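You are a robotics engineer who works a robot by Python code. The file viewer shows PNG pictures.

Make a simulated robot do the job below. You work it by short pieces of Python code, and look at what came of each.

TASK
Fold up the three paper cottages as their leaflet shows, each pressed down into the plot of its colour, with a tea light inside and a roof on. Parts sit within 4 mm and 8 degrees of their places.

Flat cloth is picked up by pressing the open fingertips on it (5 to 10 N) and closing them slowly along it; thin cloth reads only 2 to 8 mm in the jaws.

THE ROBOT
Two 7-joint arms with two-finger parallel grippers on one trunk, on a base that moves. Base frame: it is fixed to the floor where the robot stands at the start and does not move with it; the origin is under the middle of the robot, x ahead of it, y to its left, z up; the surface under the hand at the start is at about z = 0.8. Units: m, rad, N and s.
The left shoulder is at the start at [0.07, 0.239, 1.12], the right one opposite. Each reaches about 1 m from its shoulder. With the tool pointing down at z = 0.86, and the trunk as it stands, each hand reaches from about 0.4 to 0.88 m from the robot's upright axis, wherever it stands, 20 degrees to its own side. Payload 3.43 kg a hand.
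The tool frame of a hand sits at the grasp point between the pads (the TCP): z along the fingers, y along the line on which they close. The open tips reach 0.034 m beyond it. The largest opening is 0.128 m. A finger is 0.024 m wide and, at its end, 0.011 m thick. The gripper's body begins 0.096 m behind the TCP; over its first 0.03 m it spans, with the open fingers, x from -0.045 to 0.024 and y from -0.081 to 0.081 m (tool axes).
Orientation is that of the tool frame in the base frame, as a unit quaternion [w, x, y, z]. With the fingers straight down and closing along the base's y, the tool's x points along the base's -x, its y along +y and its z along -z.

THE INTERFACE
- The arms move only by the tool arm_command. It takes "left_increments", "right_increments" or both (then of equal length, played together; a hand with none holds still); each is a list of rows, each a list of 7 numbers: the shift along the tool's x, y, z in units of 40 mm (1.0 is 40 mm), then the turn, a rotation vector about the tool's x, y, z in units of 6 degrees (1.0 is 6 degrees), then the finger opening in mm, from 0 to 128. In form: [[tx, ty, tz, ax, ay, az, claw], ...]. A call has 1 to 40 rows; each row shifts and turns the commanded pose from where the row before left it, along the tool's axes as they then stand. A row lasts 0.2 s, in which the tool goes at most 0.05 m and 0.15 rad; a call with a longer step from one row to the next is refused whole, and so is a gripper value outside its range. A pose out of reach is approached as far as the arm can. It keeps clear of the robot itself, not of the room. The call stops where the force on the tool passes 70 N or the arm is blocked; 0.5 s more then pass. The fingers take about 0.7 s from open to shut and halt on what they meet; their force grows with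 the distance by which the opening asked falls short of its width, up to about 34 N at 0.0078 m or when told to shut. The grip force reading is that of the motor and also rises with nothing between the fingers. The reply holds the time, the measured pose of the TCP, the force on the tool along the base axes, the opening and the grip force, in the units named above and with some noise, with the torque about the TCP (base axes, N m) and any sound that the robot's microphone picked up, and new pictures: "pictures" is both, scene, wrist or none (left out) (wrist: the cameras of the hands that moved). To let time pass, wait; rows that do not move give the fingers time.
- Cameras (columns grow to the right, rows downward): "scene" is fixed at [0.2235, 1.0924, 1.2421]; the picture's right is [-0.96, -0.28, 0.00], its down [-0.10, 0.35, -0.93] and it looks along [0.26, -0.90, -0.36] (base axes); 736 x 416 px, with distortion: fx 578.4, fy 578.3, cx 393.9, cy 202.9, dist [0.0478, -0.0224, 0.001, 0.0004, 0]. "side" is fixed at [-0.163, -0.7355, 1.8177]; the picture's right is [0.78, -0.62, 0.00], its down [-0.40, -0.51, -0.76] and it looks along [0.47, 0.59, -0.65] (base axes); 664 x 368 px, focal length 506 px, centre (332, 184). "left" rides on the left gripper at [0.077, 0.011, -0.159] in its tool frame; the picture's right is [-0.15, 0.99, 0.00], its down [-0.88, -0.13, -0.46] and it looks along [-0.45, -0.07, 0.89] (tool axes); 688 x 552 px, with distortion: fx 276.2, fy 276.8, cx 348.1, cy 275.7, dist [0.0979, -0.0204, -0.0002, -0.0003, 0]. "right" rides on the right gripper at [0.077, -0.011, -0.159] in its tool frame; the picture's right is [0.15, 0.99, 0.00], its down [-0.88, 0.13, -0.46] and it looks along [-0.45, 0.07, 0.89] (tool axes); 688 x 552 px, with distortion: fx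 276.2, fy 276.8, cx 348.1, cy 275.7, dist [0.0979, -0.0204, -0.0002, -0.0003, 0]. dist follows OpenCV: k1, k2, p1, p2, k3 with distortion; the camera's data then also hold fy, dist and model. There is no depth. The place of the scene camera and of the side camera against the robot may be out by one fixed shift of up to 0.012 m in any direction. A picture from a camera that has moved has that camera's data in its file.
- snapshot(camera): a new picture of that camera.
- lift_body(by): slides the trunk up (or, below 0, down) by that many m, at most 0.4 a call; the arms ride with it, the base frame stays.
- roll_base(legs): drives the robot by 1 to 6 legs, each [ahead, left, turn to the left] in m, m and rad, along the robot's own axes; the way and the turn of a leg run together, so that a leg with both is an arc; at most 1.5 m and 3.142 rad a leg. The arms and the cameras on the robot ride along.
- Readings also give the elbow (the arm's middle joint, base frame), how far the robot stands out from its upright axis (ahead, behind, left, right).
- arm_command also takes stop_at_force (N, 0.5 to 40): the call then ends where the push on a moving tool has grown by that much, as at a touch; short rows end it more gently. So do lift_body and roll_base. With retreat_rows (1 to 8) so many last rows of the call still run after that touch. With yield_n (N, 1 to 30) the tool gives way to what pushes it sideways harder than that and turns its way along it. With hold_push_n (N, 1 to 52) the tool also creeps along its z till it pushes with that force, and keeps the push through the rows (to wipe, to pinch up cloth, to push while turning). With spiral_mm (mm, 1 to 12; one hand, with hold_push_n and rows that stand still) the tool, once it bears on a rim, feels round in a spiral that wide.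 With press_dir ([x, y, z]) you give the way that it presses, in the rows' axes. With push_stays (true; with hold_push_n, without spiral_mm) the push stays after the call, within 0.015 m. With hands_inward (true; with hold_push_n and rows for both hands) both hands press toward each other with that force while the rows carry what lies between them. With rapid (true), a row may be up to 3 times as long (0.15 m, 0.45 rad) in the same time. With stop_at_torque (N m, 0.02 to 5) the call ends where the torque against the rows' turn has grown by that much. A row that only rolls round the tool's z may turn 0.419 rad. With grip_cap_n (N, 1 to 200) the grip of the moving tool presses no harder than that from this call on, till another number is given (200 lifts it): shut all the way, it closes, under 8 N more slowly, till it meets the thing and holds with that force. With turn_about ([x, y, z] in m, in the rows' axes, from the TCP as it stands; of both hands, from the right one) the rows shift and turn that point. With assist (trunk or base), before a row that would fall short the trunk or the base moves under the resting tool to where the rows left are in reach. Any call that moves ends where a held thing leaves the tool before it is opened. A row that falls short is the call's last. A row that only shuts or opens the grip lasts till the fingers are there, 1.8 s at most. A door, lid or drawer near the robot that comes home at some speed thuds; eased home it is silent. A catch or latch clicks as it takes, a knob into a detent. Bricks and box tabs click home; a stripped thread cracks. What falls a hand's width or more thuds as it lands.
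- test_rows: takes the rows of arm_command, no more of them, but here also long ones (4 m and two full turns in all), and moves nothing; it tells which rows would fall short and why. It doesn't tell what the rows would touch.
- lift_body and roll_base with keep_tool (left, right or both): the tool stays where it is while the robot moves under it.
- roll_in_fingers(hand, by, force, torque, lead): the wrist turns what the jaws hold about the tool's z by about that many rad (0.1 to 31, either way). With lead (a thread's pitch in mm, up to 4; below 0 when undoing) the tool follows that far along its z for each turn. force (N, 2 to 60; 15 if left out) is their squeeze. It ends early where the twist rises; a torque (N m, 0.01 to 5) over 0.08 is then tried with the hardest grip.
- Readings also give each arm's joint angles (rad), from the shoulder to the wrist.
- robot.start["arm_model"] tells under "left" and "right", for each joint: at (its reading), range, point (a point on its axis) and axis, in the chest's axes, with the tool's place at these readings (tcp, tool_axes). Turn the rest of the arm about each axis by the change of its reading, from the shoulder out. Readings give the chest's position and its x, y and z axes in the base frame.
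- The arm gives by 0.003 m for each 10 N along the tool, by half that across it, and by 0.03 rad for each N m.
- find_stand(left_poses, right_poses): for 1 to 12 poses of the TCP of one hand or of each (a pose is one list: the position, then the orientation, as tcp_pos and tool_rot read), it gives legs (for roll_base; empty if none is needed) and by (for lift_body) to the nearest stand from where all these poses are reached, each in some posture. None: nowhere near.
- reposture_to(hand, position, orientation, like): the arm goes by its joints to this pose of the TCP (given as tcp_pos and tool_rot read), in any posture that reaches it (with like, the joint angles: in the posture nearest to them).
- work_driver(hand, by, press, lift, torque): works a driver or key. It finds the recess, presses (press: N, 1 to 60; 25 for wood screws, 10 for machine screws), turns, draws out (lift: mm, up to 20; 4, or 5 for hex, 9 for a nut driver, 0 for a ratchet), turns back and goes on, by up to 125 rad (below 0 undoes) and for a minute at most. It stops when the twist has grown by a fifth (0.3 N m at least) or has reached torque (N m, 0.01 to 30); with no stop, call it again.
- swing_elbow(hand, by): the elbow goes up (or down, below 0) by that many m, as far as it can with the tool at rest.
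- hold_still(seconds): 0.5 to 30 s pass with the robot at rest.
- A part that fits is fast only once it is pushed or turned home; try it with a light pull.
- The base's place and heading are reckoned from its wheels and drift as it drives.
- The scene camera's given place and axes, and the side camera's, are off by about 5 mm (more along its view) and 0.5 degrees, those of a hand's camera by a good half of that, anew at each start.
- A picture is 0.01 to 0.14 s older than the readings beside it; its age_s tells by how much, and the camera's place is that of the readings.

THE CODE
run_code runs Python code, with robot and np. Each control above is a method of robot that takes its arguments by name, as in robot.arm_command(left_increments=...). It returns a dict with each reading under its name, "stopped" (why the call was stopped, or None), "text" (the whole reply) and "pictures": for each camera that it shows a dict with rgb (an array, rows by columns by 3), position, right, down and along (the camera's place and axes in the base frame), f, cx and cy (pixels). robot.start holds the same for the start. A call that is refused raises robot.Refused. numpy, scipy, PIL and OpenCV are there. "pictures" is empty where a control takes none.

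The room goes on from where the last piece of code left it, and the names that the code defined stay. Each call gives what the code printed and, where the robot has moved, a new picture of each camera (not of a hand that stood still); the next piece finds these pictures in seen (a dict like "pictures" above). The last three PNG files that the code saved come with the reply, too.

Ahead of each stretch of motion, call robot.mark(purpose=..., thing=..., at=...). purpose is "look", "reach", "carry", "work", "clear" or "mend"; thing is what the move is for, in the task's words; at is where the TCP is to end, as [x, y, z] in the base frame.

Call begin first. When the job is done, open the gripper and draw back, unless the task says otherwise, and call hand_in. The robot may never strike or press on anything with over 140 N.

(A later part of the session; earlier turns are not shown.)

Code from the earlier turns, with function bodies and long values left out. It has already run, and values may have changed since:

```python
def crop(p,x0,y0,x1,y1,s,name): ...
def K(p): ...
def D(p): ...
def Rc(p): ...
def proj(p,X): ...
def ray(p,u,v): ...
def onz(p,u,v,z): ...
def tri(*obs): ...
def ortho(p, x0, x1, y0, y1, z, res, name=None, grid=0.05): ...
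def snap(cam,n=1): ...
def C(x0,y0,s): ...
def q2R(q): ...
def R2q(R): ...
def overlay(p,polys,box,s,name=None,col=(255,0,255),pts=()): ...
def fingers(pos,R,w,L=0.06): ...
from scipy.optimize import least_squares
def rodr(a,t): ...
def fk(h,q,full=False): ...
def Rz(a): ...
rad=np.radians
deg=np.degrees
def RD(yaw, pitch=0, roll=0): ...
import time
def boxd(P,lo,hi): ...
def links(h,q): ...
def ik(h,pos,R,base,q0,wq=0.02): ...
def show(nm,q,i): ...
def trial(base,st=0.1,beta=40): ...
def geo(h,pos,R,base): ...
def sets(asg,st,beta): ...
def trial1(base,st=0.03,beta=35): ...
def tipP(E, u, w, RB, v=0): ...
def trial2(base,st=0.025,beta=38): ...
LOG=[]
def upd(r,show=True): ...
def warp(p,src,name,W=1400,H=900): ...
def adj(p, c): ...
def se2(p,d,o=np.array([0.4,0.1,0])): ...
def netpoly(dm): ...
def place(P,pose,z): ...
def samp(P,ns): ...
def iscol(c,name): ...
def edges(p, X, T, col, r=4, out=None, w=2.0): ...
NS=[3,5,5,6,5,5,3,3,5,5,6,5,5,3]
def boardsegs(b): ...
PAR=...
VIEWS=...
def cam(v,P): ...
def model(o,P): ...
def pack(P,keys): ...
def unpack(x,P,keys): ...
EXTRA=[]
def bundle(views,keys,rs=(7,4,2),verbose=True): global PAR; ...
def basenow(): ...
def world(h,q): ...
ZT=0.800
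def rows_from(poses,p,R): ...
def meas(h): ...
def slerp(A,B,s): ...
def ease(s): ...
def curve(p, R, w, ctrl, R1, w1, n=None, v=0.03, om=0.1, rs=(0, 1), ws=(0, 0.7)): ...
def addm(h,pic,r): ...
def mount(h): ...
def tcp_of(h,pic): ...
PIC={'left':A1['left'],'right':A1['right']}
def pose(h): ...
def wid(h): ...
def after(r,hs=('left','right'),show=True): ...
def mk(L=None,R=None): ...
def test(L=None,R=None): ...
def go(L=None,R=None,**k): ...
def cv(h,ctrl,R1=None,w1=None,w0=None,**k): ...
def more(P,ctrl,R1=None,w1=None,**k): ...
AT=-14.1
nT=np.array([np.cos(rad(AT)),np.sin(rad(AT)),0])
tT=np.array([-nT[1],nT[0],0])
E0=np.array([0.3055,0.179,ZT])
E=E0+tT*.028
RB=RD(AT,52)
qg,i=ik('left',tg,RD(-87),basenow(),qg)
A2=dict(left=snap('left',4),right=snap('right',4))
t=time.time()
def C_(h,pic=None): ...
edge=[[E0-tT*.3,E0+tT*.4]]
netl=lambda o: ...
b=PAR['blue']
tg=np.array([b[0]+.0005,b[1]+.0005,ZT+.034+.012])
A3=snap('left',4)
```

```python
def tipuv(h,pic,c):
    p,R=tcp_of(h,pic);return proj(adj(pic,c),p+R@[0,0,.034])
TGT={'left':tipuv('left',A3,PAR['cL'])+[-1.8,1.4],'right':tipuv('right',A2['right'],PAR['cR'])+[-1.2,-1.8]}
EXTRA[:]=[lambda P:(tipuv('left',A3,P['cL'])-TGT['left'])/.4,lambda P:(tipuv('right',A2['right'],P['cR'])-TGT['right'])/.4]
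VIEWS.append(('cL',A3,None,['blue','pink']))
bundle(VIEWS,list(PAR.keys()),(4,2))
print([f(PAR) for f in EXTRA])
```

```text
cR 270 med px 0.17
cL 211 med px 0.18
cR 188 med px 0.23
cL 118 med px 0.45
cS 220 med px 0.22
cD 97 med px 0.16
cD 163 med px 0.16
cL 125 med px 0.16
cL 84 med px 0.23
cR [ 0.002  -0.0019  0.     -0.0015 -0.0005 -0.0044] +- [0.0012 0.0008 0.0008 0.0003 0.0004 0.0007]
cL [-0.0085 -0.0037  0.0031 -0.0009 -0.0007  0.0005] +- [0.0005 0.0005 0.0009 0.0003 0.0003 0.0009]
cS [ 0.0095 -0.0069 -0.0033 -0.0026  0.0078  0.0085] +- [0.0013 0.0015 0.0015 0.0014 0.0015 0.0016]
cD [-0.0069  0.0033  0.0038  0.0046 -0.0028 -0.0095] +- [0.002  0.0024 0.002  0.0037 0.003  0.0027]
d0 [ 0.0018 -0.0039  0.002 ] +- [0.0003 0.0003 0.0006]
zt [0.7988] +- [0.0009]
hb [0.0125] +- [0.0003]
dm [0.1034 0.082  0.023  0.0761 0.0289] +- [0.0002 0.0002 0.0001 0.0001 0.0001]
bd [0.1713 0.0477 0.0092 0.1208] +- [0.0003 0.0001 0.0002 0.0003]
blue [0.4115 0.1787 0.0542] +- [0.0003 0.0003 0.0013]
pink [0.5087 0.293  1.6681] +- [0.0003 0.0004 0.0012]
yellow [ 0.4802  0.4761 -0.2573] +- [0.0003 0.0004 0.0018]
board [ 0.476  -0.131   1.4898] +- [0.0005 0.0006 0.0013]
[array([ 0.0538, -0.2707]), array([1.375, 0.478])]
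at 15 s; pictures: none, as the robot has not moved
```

```python
def line(h,tg,R1=None,w=None,step=.003,n=None):
    p,R=pose(h);tg=np.array(tg,float);R1=R if R1 is None else R1;w=wid(h) if w is None else w
    n=n or int(max(1,np.ceil(np.linalg.norm(tg-p)/step)))
    return [(p+(tg-p)*k/n,slerp(R,R1,k/n),w) for k in range(1,n+1)]
b=PAR['blue'];tg=np.array([b[0],b[1],ZT+.034-.004])
robot.mark(purpose='reach',thing='blue cottage floor',at=[b[0],b[1],ZT+.034])
r=go(L=line('left',tg,RD(deg(b[2])-90),14,.003),stop_at_force=3)
```

```text
t 16.6 stopped: stopped in row 6 (left hand): the force on the tool changed by as much as was asked; the commanded pose now lies on the row's line, as far along as the tool got
left [0.4122 0.1805 0.8353] z-axis [ 0.0006 -0.0031 -1.    ] yaw -86.8 w 13.4 gf 0.1 F [-0.5, 0.5, 0.0] T [0.0, 0.02, 0.01] q [1.464, 0.19, -1.545, 1.496, 1.463, -1.566, -0.213]
  > left joints allow a turn about the tool's z of: [2.793, -3.316]
  > stopped in row 6 (left hand): the force on the tool changed by as much as was asked; the commanded pose now lies on the row's line, as far along as the tool got
at 17 s; pictures: scene, left, side
```

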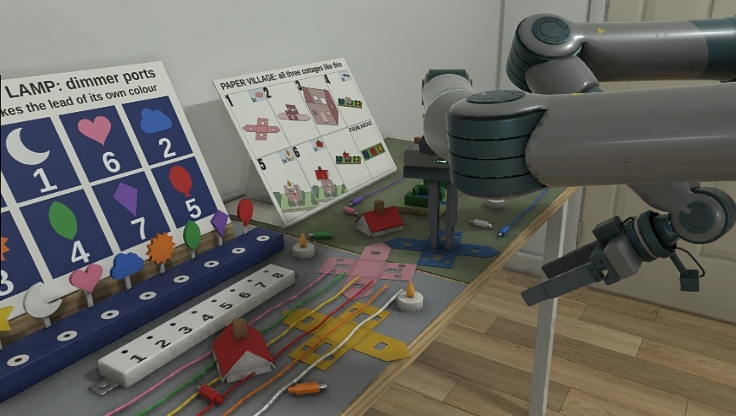

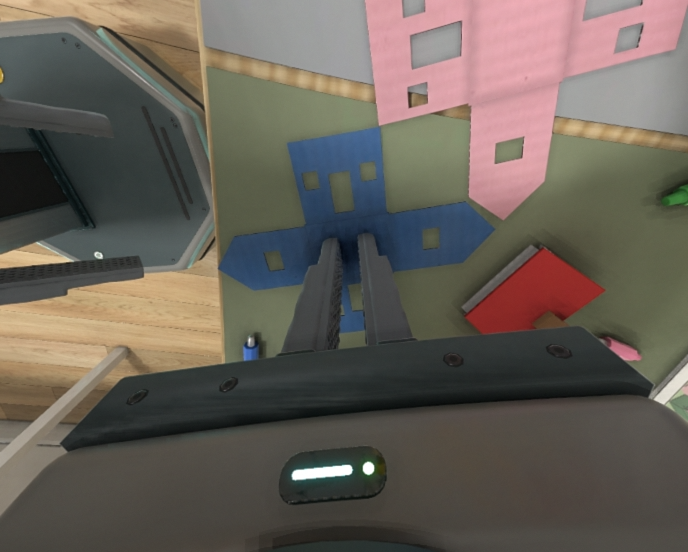

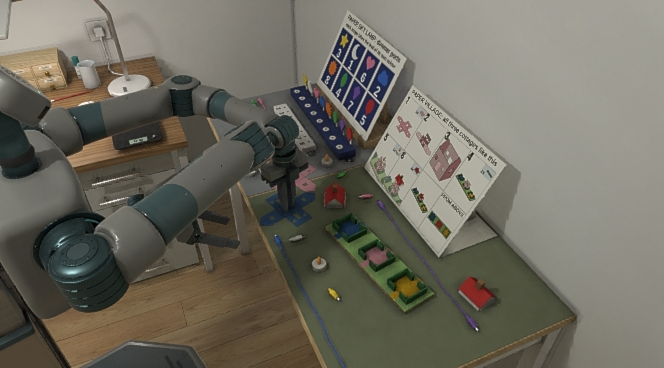

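```python
def fitnet(h,pic,col,x0,z=None,rs=(8,4,2),use=None):
    p=C_(h,pic);x=np.array(x0,float);z=ZT+.0003 if z is None else z
    def mod(x):
        X,T=samp(place(netpoly(PAR['dm']),x,z),[2*n for n in NS])
        return X,T
    for r in rs:
        X,T=mod(x);idx,uv,n=edges(p,X,T,col,r)
        if use is not None:
            m=use((X[idx]-[x[0],x[1],z])@Rz(x[2]));idx,uv,n=idx[m],uv[m],n[m]
        s=least_squares(lambda x:((proj(p,mod(x)[0][idx])-uv)*n).sum(1),x,loss='cauchy',f_scale=.5,x_scale=.001);x=s.x
    print('net',col,x[:2],'ang %.1f'%deg(x[2]),'n',len(idx),'med %.2f'%np.median(np.abs(s.fun)));return x
ZT=0.7995
A4=snap('left',3);xb=fitnet('left',A4,'blue',PAR['blue'])
ortho(C_('left',A4),0.27,0.38,0.05,0.36,ZT,0.0002,'a.png',0.01)
```

```text
net blue [0.4127 0.1803] ang 3.1 n 100 med 0.16
at 17 s; pictures: a.png
```

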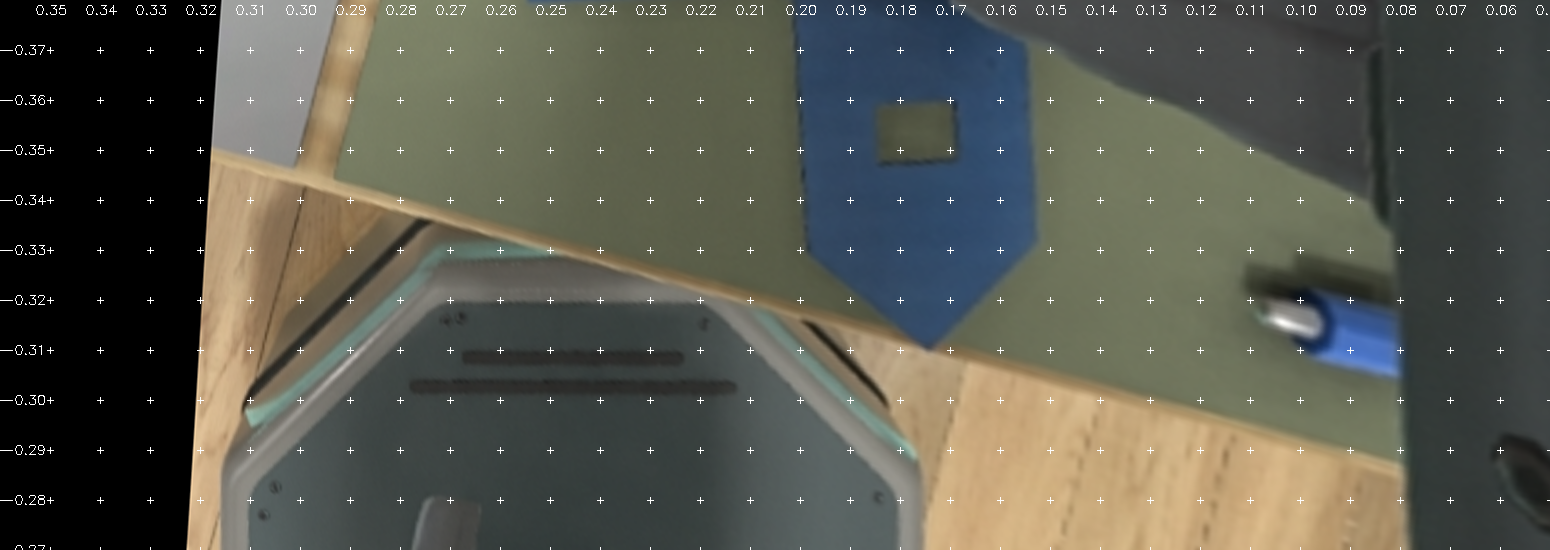

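```python
AT=-14.5
nT=np.array([np.cos(rad(AT)),np.sin(rad(AT)),0]);tT=np.array([-nT[1],nT[0],0])
E0=np.array([0.3105,0.179,ZT]);E=E0+tT*.030;RB=RD(AT,52)
p,R=pose('left');tg=E+nT*.008;tg[2]=p[2]
robot.mark(purpose='work',thing='slide the blue cottage net to the table edge',at=tg.tolist())
P=[(p,R,14)]*2+curve(p,R,14,[p+[-.03,.002,0],tg+nT*.035,tg],RD(AT-90),14,n=12,rs=(.1,.9))
test(L=P)
r=go(L=P,hold_push_n=4,push_stays=True)
xb=fitnet('left',PIC['left'],'blue',[tg[0],tg[1],rad(AT)],rs=(14,8,4,2))
print('u,v',(np.r_[xb[:2],ZT]-E)@nT,(np.r_[xb[:2],ZT]-E)@tT)
```

```text
test: every row is in reach
t 19.9 stopped: None
left [0.3253 0.2051 0.8366] z-axis [ 0.0043 -0.0001 -1.    ] yaw -104.5 w 13.3 gf 0.2 F [2.0, 0.2, 3.0] T [-0.02, -0.01, 0.0] q [1.452, 0.295, -1.555, 1.843, 1.447, -1.585, -0.281]
  > left joints allow a turn about the tool's z of: [2.618, -3.316]
net blue [0.33   0.1986] ang -15.2 n 45 med 0.27
u,v 0.01400812070628495 -0.006085146952208249
at 20 s; pictures: scene, left, side
```

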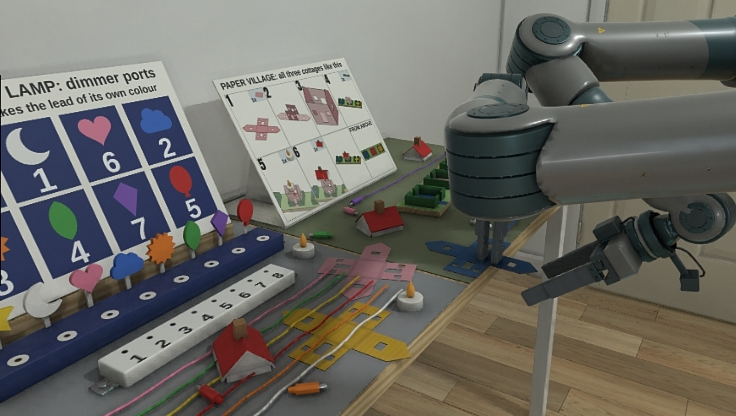

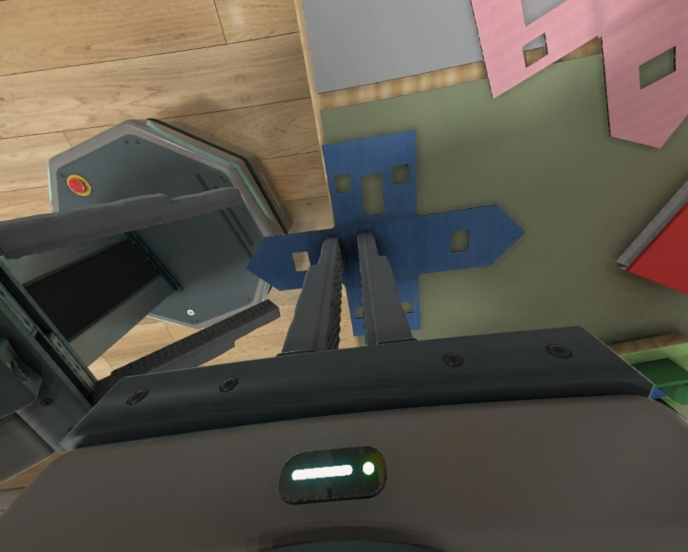

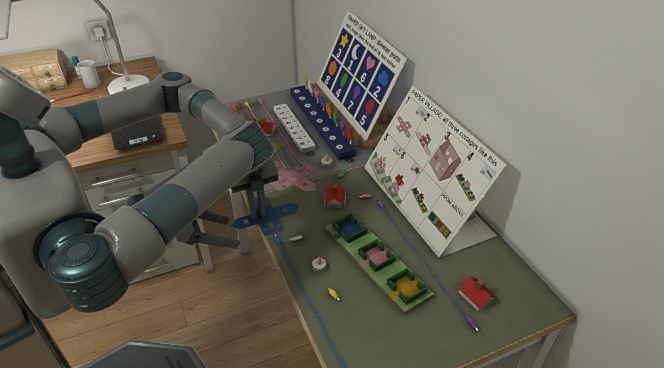

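```python
A5=snap('left',3)
xb=fitnet('left',A5,'blue',[.345,.2,rad(-12)],rs=(14,8,4,2))
uvw=lambda X:np.array([(np.array(X)-E)@nT,(np.array(X)-E)@tT,X[2]-ZT])
print(uvw(np.r_[xb[:2],ZT]),uvw(pose('left')[0]))
edge=[[E0-tT*.1,E0+tT*.2]]
overlay(C_('left',A5),edge+[place(netpoly(PAR['dm']),xb,ZT+.0005)]+fingers(*pose('left'),wid('left')/1000,.04),(200,100,560,360),4,'a.png')
Ar=snap('right',3)
overlay(C_('right',Ar),edge+[place(netpoly(PAR['dm']),xb,ZT+.0005)],(200,200,480,350),5,'b.png')
crop(Ar,200,200,480,350,5,'c.png')
```

```text
net blue [0.3446 0.1947] ang -15.2 n 106 med 0.29
[ 0.0291 -0.0063  0.    ] [ 0.0078 -0.001   0.0371]
at 20 s; pictures: a.png, b.png, c.png
```

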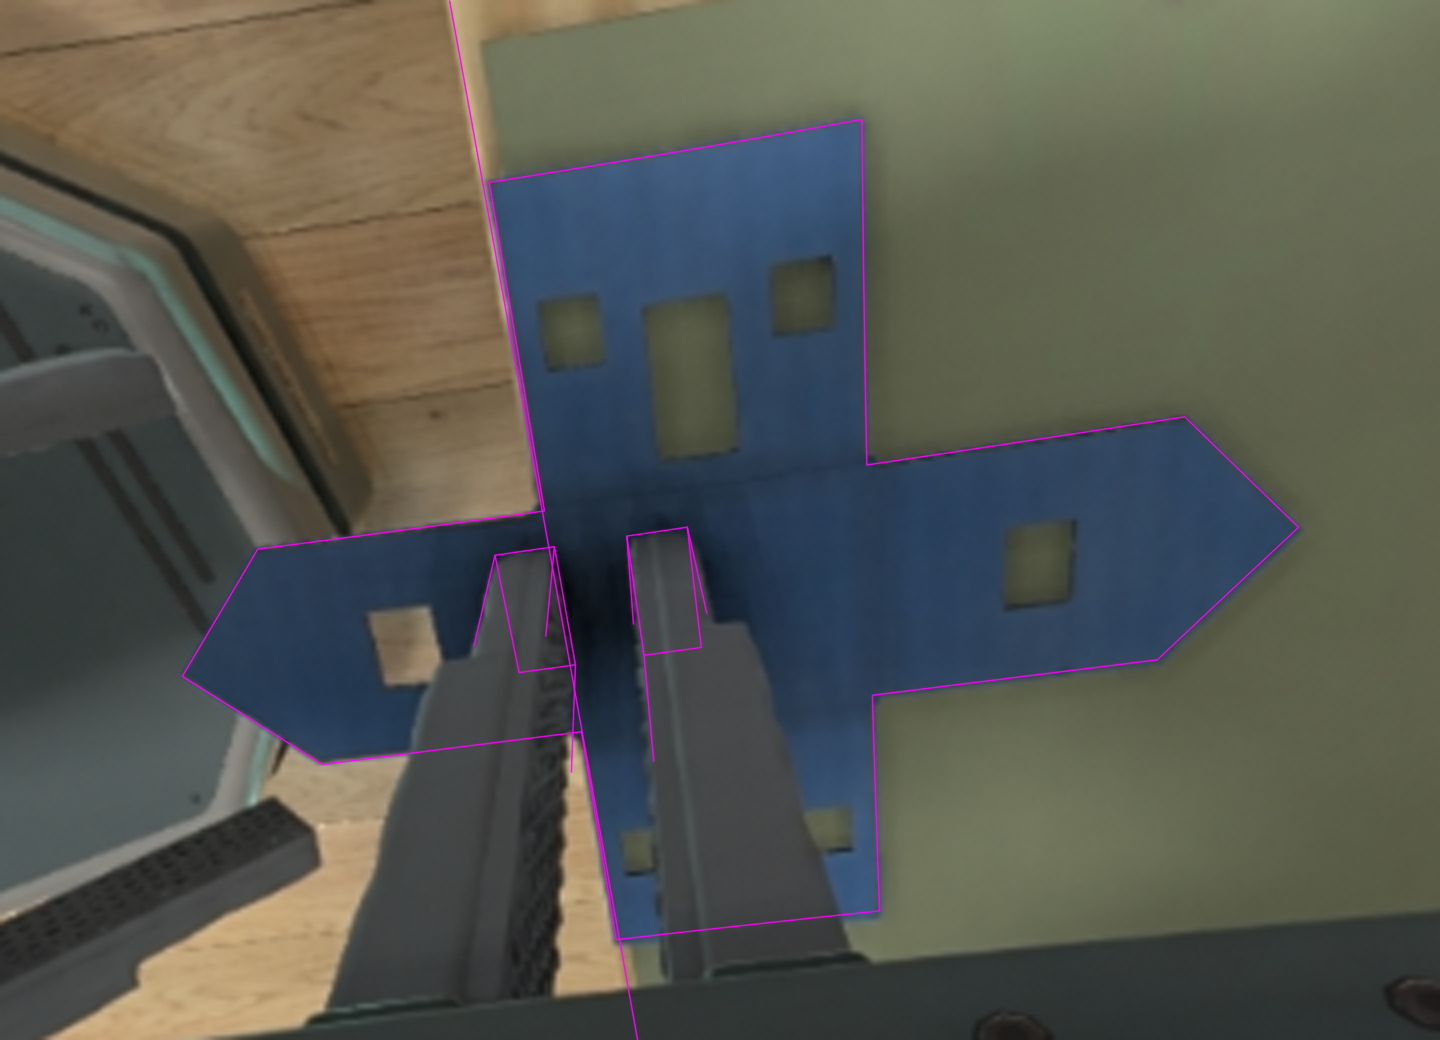

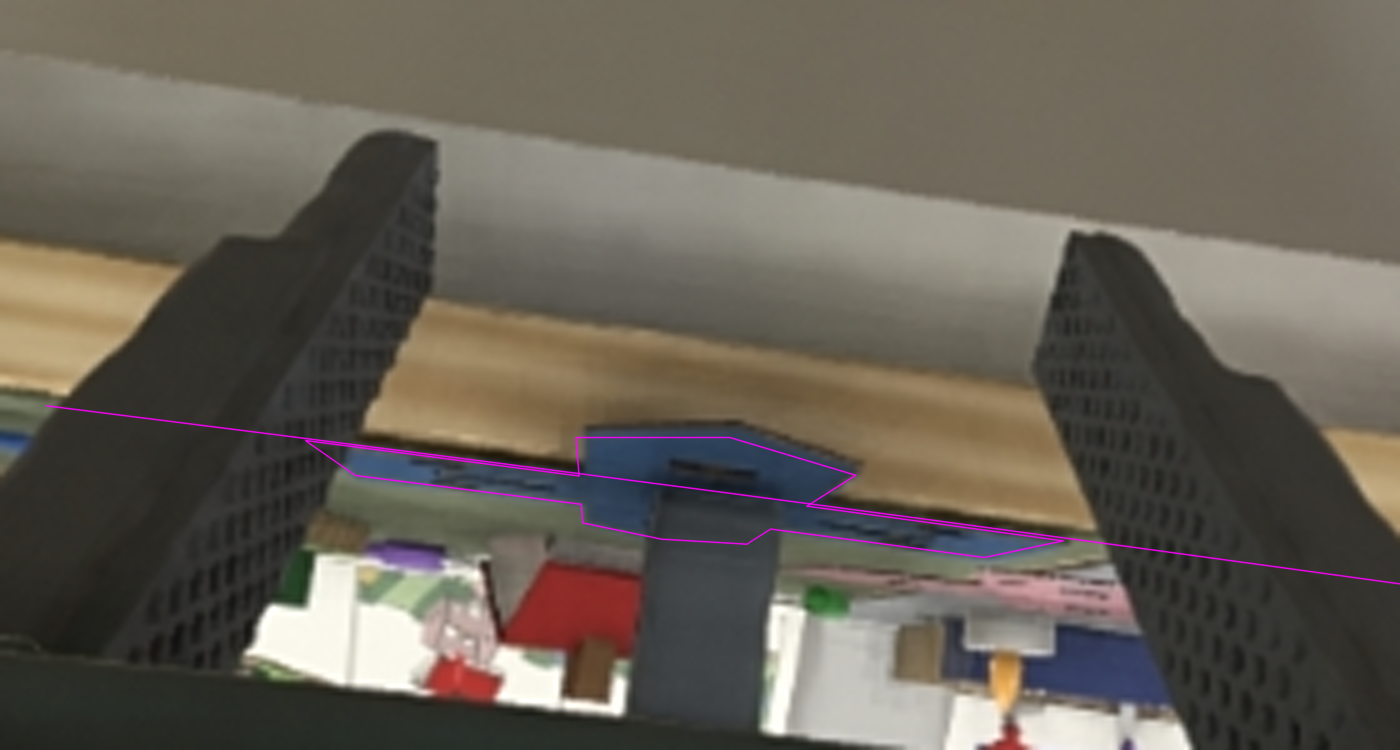

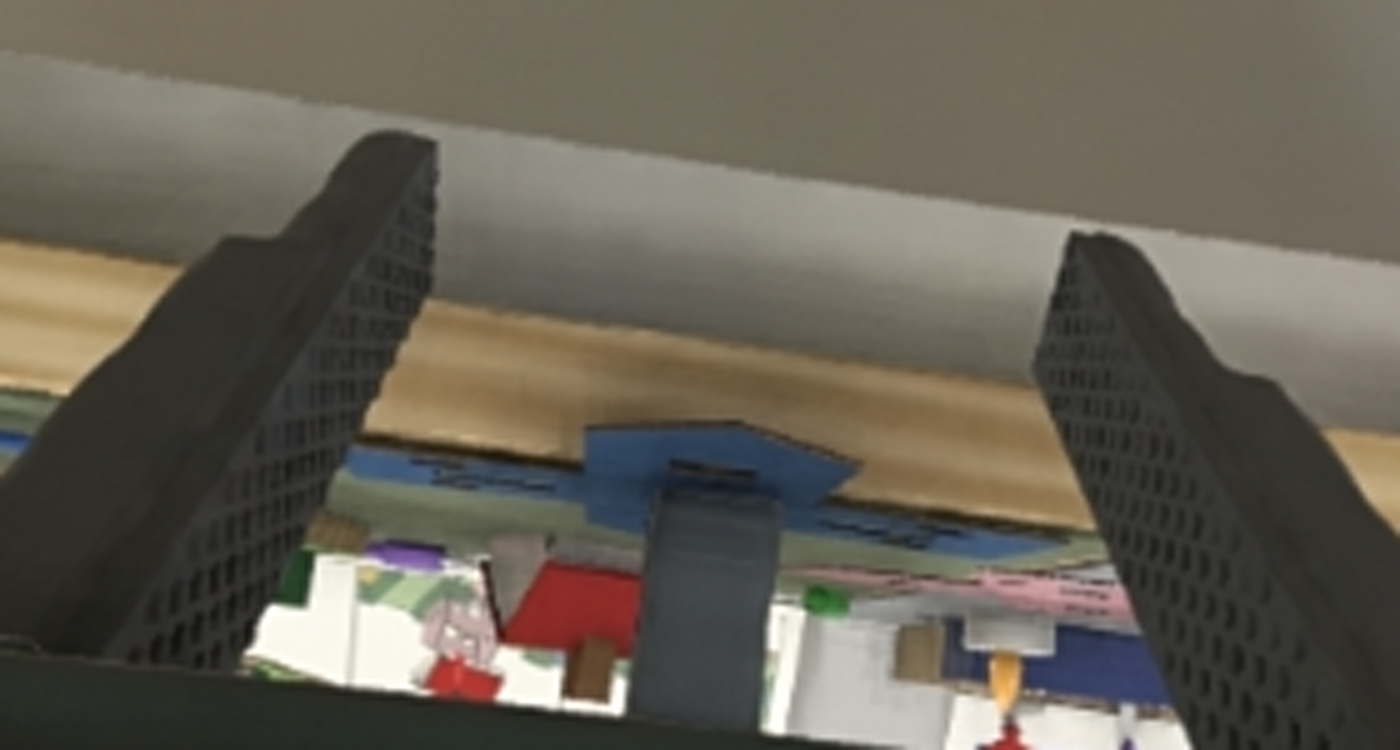

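```python
print([ (l['left_tcp_pos'],l['left_ft_force']) for l in LOG[-3:]])
def UVW(u,v,w): return E+nT*u+tT*v+[0,0,w]
p,R=pose('left');c=uvw(np.r_[xb[:2],ZT]);RA=RD(AT-90)
tg=UVW(c[0]+.004,c[1],.0375)
robot.mark(purpose='mend',thing='blue cottage floor',at=tg.tolist())
go(L=curve(p,R,14,[p+[0,0,.009],tg+[0,0,.008],tg],RA,14,n=4))
r=go(L=[(pose('left')[0],pose('left')[1],14)]*4,hold_push_n=3,push_stays=True)
```

```text
[([0.4105, 0.18, 0.8458], [-0.5, 0.2, -0.5]), ([0.412, 0.18, 0.8351], [-0.5, 0.5, 0.0]), ([0.3245, 0.2066, 0.836], [2.0, 0.2, 3.0])]
t 21.1 stopped: None
left [0.3474 0.194  0.8361] z-axis [-0.0059  0.0073 -1.    ] yaw -104.5 w 13.3 gf 0.0 F [-1.4, 0.4, 2.7] T [-0.03, 0.04, 0.01] q [1.454, 0.257, -1.55, 1.738, 1.459, -1.588, -0.347]
  > left joints allow a turn about the tool's z of: [2.618, -3.491]
t 22.1 stopped: None
left [0.3477 0.194  0.8359] z-axis [-0.0042  0.0063 -1.    ] yaw -104.5 w 13.3 gf 0.0 F [-0.6, 1.2, 3.2] T [-0.01, 0.01, -0.01] q [1.454, 0.257, -1.55, 1.737, 1.457, -1.588, -0.349]
  > left joints allow a turn about the tool's z of: [2.618, -3.491]
at 22 s; pictures: scene, left, side
```

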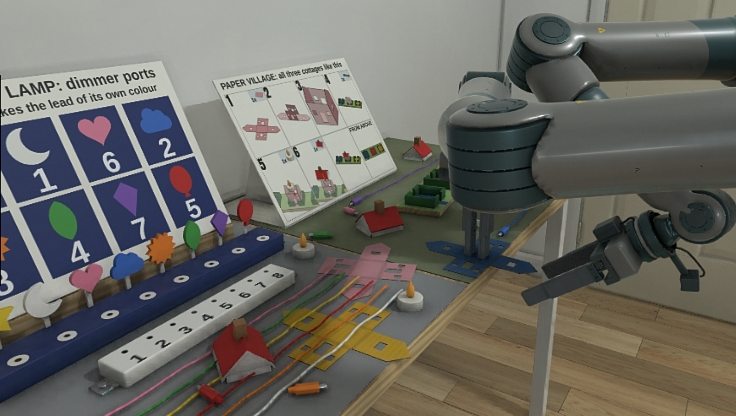

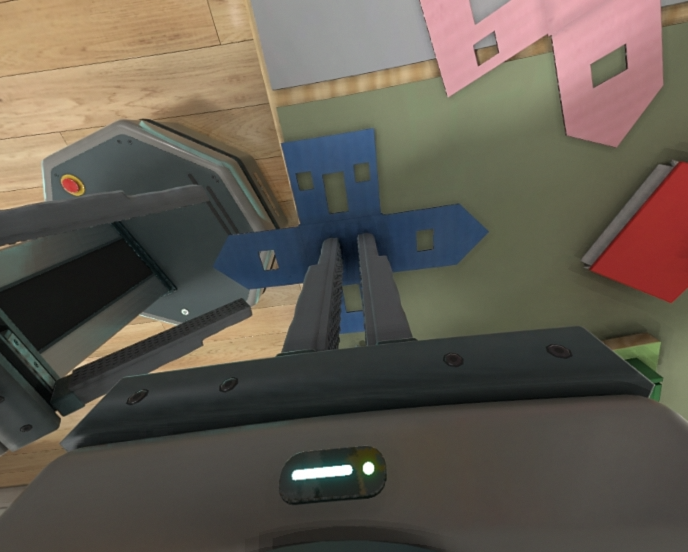

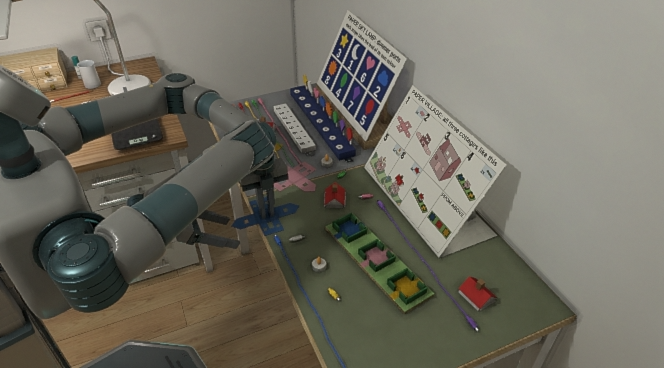

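```python
xb=fitnet('left',PIC['left'],'blue',xb);print(uvw(np.r_[xb[:2],ZT]),uvw(pose('left')[0]))
p,R=pose('left');tg=p-nT*.023+tT*.002
robot.mark(purpose='work',thing='slide the blue cottage net to the table edge',at=tg.tolist())
r=go(L=curve(p,R,14,[tg],R,14,n=6),hold_push_n=3,push_stays=True)
xb=fitnet('left',PIC['left'],'blue',[tg[0],tg[1],rad(AT)],rs=(25,14,8,4,2));print(uvw(np.r_[xb[:2],ZT]),uvw(pose('left')[0]))
overlay(C_('left'),edge+[place(netpoly(PAR['dm']),xb,ZT+.0005)]+fingers(*pose('left'),wid('left')/1000,.04),(180,100,540,360),4,'a.png')
```

```text
net blue [0.3438 0.1946] ang -15.0 n 102 med 0.21
[ 0.0283 -0.0066  0.    ] [ 0.0323 -0.0062  0.0364]
t 23.8 stopped: None
left [0.3284 0.2004 0.8355] z-axis [-0.0012  0.0045 -1.    ] yaw -104.6 w 13.5 gf 0.4 F [1.5, 0.1, 2.3] T [-0.07, -0.04, 0.03] q [1.449, 0.281, -1.55, 1.822, 1.45, -1.593, -0.288]
  > left joints allow a turn about the tool's z of: [2.618, -3.316]
net blue [0.3336 0.1979] ang -16.0 n 97 med 0.21
[ 0.0176 -0.006   0.    ] [ 0.012  -0.0048  0.036 ]
at 24 s; pictures: scene, left, side, a.png
```

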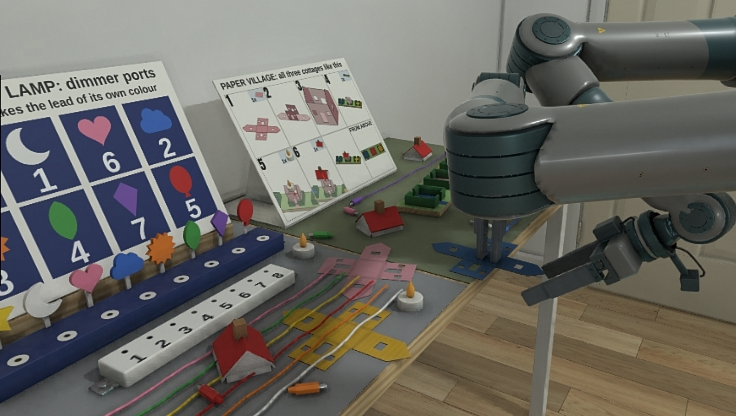

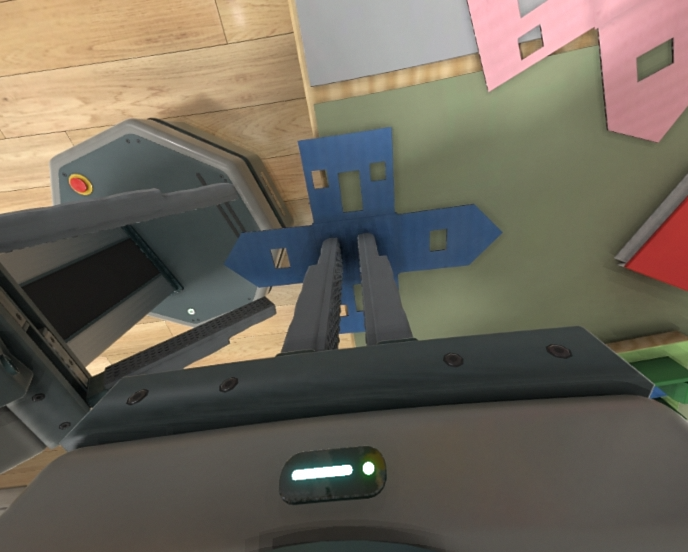

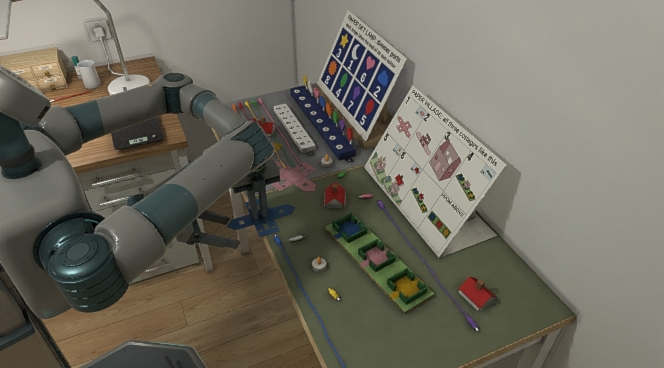

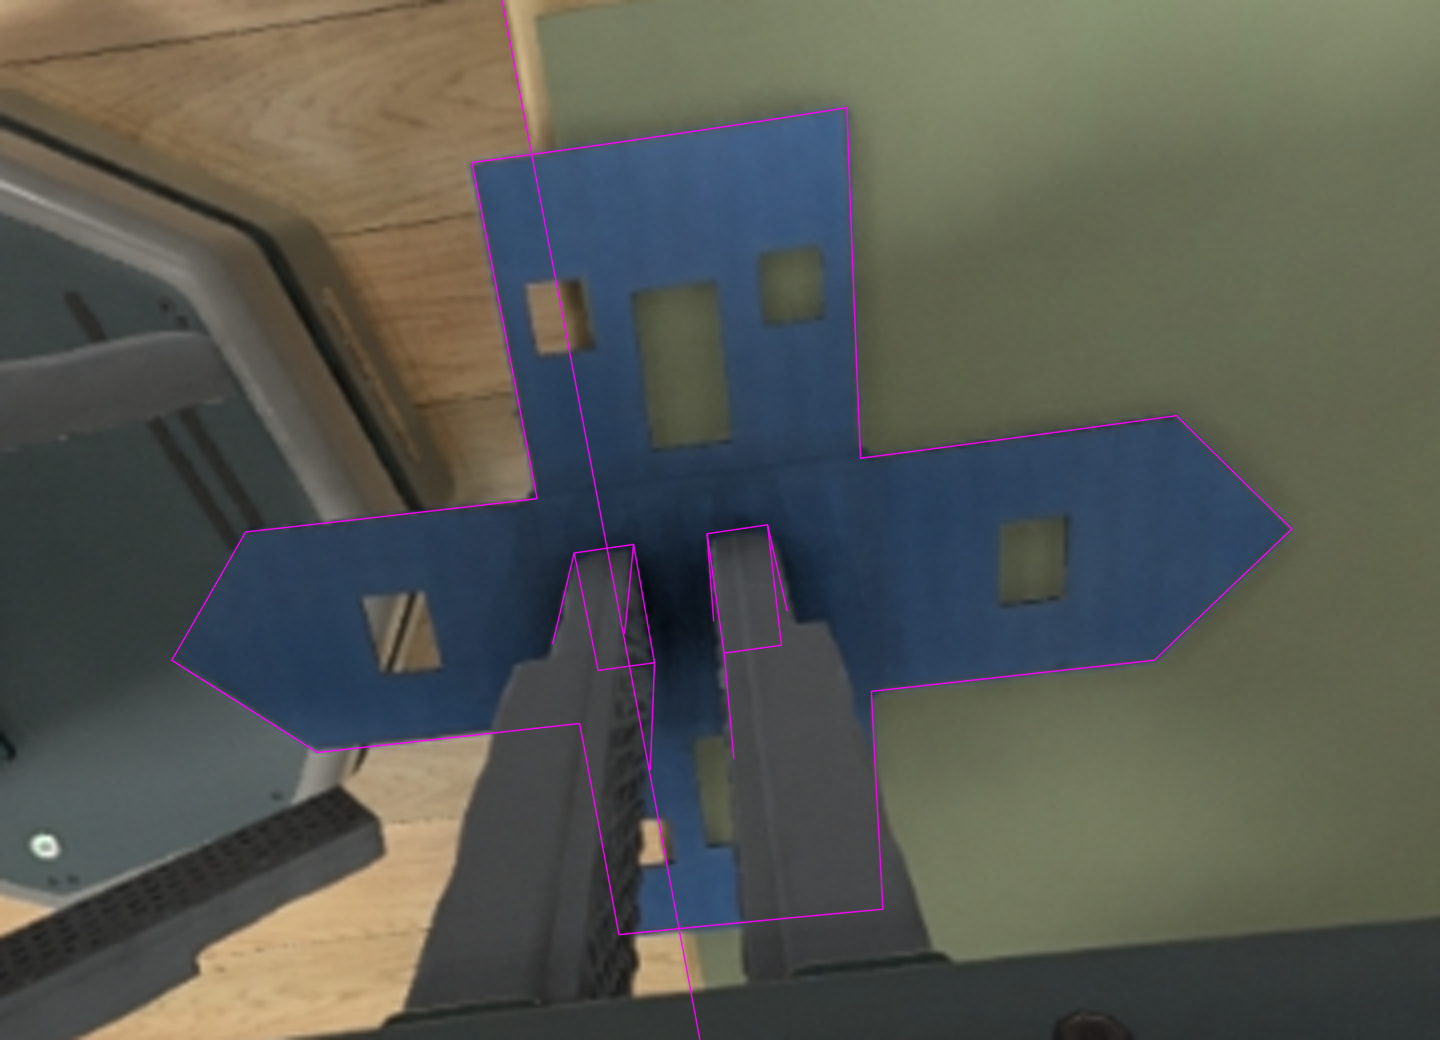

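```python
CW={'left':14.,'right':92.}
def quant(P,w0):
    out=[];cur=w0
    for i,(p,R,w) in enumerate(P):
        nxt=[q[2] for q in P[i+1:]]
        settled=(not nxt) or abs(nxt[0]-w)<1e-6
        if settled or abs(w-cur)>=3.2:
            # do not leave a last step under 3 mm
            fin=w
            for q in nxt:
                if abs(q-fin)<1e-6 or (q-fin)*(w-cur)<0: break
                fin=q
            cur=fin if abs(fin-w)<3.2 else w
        out.append((p,R,cur))
    return out
def mk(L=None,R=None):
    kw={};n=max(len(L or []),len(R or []))
    for h,P in(('left',L),('right',R)):
        if P:
            P=quant(P+[P[-1]]*(n-len(P)),CW[h]);kw[h+'_increments']=rows_from(P,*pose(h))
    return kw
def go(L=None,R=None,**k):
    kw=mk(L,R);r=robot.arm_command(**kw,**k);hs=[h for h in('left','right') if h+'_increments' in kw]
    for h in hs: CW[h]=kw[h+'_increments'][-1][6]
    return after(r,hs)
def cv(h,ctrl,R1=None,w1=None,**k):
    p,R=pose(h);w=CW[h]
    return curve(p,R,w,ctrl,R if R1 is None else R1,w if w1 is None else w1,**k)
def line(h,tg,R1=None,w=None,step=.003,n=None):
    p,R=pose(h);tg=np.array(tg,float);R1=R if R1 is None else R1;w=CW[h] if w is None else w
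    n=n or int(max(1,np.ceil(np.linalg.norm(tg-p)/step)))
    return [(p+(tg-p)*k/n,slerp(R,R1,k/n),w) for k in range(1,n+1)]
PIC['right']=snap('right')
RB=RD(AT-.7,57);v0=-.006
def TP(u,w,v=None,R=None): return tipP(E,u,w,RB if R is None else R,v0 if v is None else v)
P1=cv('right',[TP(-.004,-.011)],RB,92,n=6)
stroke=[(TP(u,w),RB,o) for u,w,o in((-.004,-.004,92),(-.004,.003,92),(-.003,.010,88),(-.001,.017,81),(0,.024,72),(0,.030,62),(0,.035,52),(0,.038,42))]
test(R=P1+stroke)
test(R=more(P1+stroke,[TP(-.045,-.04)],RB,80))
robot.mark(purpose='reach',thing='blue cottage long walls',at=P1[-1][0].tolist())
r=go(R=P1,stop_at_force=5)
Al=snap('left',3);Ar=snap('right',3)
print(uvw(pose('right')[0]+pose('right')[1]@[-.012,0,.034]))
overlay(C_('left',Al),edge+[place(netpoly(PAR['dm']),xb,ZT+.0005)]+fingers(*pose('right'),.092,.04),(180,100,540,360),4,'a.png')
overlay(C_('right',Ar),edge+[place(netpoly(PAR['dm']),xb,ZT+.0005)]+fingers(*pose('right'),.092,.04),(200,200,500,370),5,'b.png')
```

```text
test: every row is in reach
test: every row is in reach
t 26.7 stopped: None
right [0.2777 0.2128 0.7963] z-axis [ 0.8097 -0.2173 -0.5451] yaw -15.0 w 92.1 gf 0.1 F [-0.6, 0.0, 0.1] T [0.01, -0.01, -0.02] q [1.679, -0.227, -2.306, 2.185, -2.292, 1.852, -0.297]
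  > right joints allow a turn about the tool's z of: [3.491, -2.793]
[-0.0052 -0.0058 -0.0117]
at 27 s; pictures: scene, right, side, a.png, b.png
```

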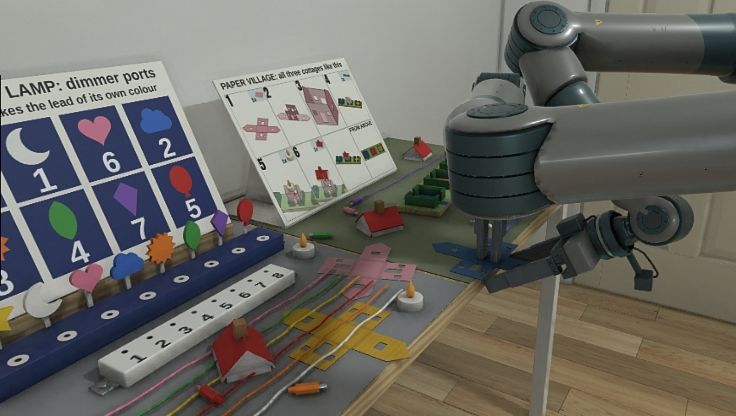

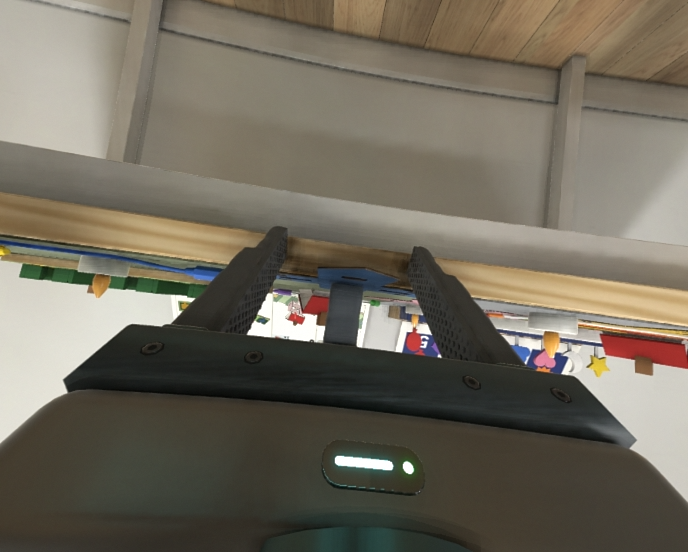

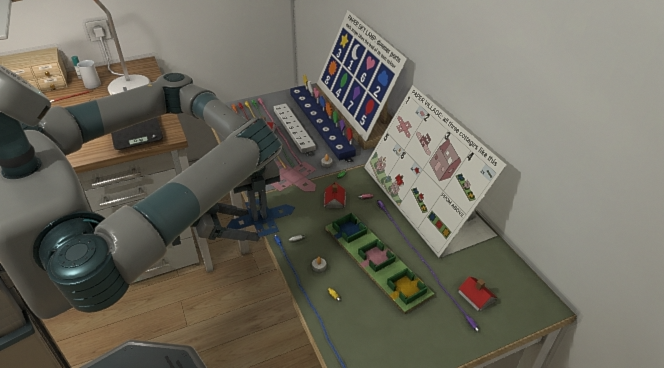

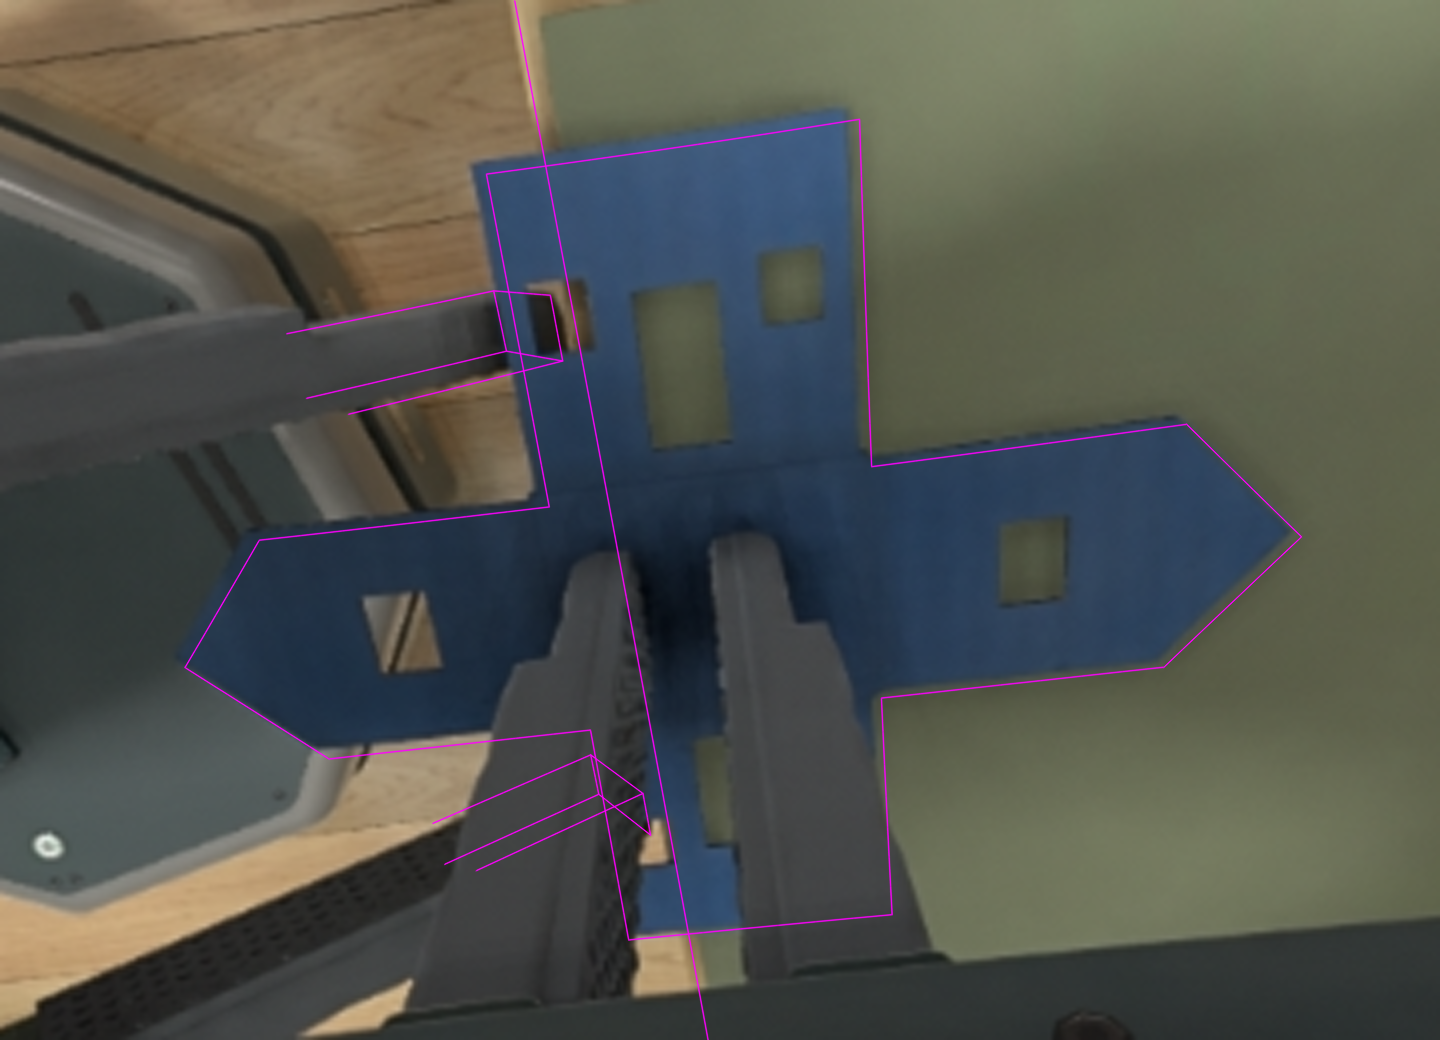

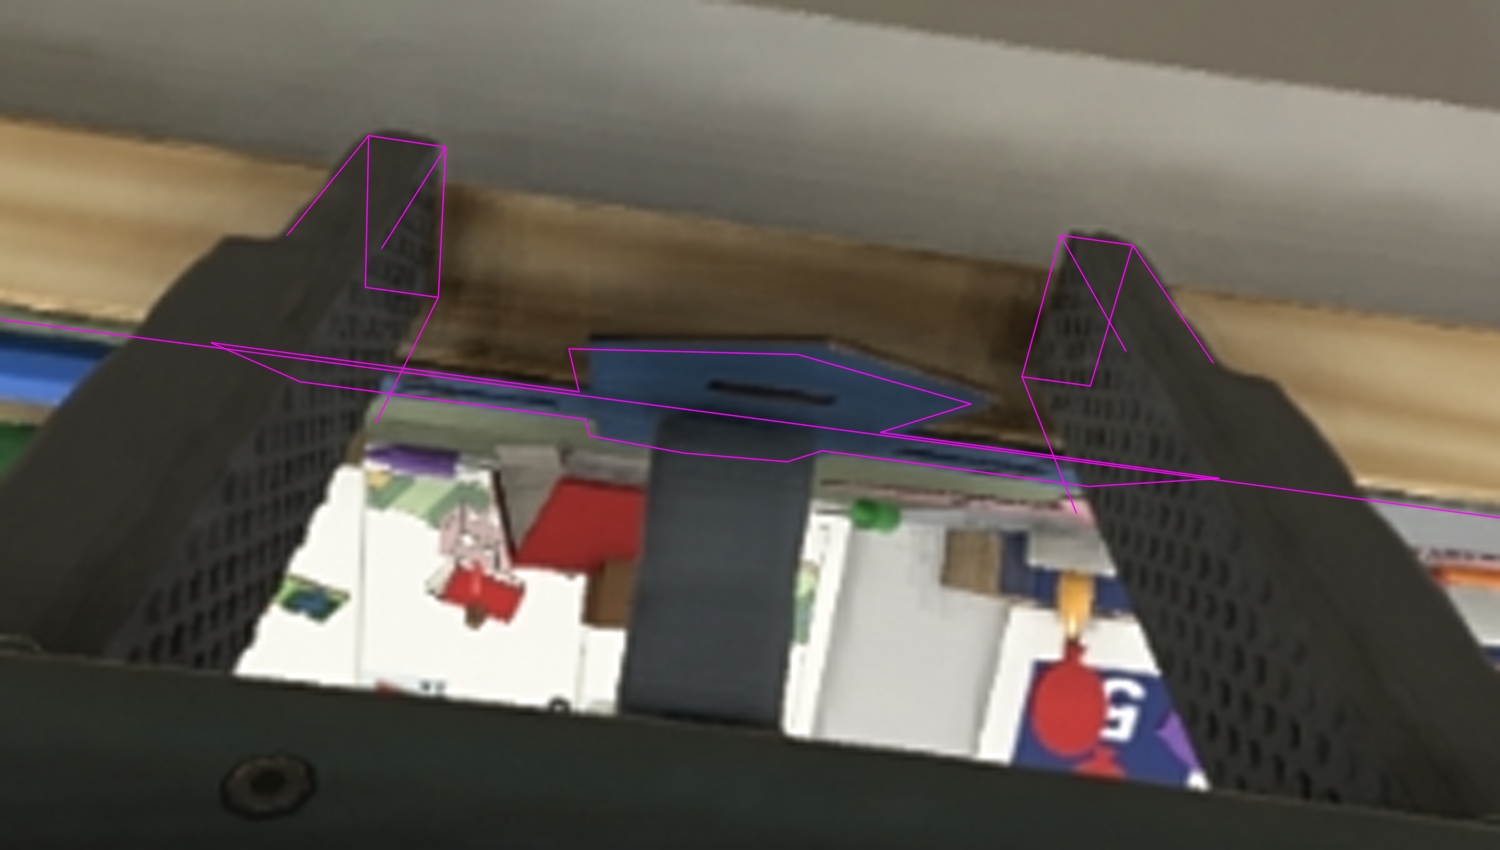

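```python
EST={}
def rawpose(h,pic,r):
    p1,R1=tcp_of(h,pic);p2=np.array(r[h+'_tcp_pos']);R2=q2R(r[h+'_tool_rot']);return (p1+p2)/2,slerp(R1,R2,.5)
def recam(h,pic):
    t,M=mount(h);p,R=EST[h];q=dict(pic);Rcam=M@R.T;q['right'],q['down'],q['along']=Rcam;q['position']=p-Rcam.T@t;return q
def pose(h): return EST[h][0].copy(),EST[h][1].copy()
def shot(h,n=3):
    PIC[h]=recam(h,snap(h,n));return PIC[h]
def after(r,hs=('left','right'),show=True,pred={},Kp=.4):
    upd(r,False)
    for h in('left','right'):
        pic=snap(h,2);addm(h,pic,r);p,R=rawpose(h,pic,r)
        if h in pred or h not in hs:
            pp,RR=pred.get(h,EST[h]);k=Kp if h in hs else .3
            if np.linalg.norm(p-pp)>.0035:k=1;print('  (%s off its aim by'%h,p-pp,')')
            p=pp+k*(p-pp);R=slerp(RR,R,k)
        EST[h]=(p,R);PIC[h]=recam(h,pic)
    if show:
        print('t',r['t'],'stopped:',r['stopped'])
        for h in('left','right'):
            p,R=pose(h)
            if h in hs: print(h,p,'z-axis',R[:,2],'yaw %.1f'%deg(np.arctan2(-R[0,1],R[1,1])),'w %.1f'%wid(h),'gf',r[h+'_finger_force'],'F',r[h+'_ft_force'],'T',r[h+'_torque'],'q',r[h+'_joint angles'])
            else: print('  (%s'%h,p,'F',r[h+'_ft_force'],')')
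        known=('t:','left_','right_','trunk','robot x','stands','chest','stopped','left joints','right joints')
        for l in r['text'].split('\n'):
            if not l.startswith(known): print('  >',l)
    return r
def go(L=None,R=None,**k):
    kw=mk(L,R);r=robot.arm_command(**kw,**k);hs=[h for h in('left','right') if h+'_increments' in kw];pred={}
    for h,P in(('left',L),('right',R)):
        if P:
            CW[h]=kw[h+'_increments'][-1][6]
            if not r['stopped'] and 'hold_push_n' not in k: pred[h]=(P[-1][0],P[-1][1])
    return after(r,hs,pred=pred)
EST['right']=rawpose('right',Ar,LOG[-1])
pa,Ra=rawpose('left',Al,LOG[-1]);pb,Rb_=rawpose('left',PIC['left'],LOG[-2]);EST['left']=((pa+pb)/2,slerp(Ra,Rb_,.5))
print(pa,pb,tcp_of('right',Ar)[0],EST['right'][0])
v0=uvw(pose('right')[0])[1]+.0017;print(v0)
stroke=[(TP(u,w),RB,o) for u,w,o in((-.004,-.005,92),(-.004,.002,92),(-.003,.009,88),(-.001,.016,82),(0,.023,74),(0,.029,65),(0,.034,56),(0,.037,48),(0,.038,43))]
robot.mark(purpose='work',thing='fold up the blue cottage long walls',at=stroke[-1][0].tolist())
r=go(R=stroke,stop_at_force=8,grip_cap_n=8)
crop(PIC['left'],200,100,520,360,4,'a.png');crop(PIC['right'],220,170,480,370,5,'b.png')
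```

```text
[0.3274 0.2022 0.8355] [0.3283 0.2011 0.8355] [0.2777 0.2128 0.7963] [0.2789 0.2122 0.7961]
-0.004046182449052129
t 31.0 stopped: None
  (left [0.3274 0.2019 0.8353] F [-0.4, 0.4, 2.2] )
right [0.2833 0.2136 0.8464] z-axis [ 0.8087 -0.2208 -0.5453] yaw -15.3 w 42.2 gf 0.8 F [0.1, 0.3, 1.0] T [0.03, 0.0, 0.02] q [1.78, -0.19, -2.208, 2.238, -2.211, 1.852, -0.34]
at 31 s; pictures: scene, right, side, a.png, b.png
```

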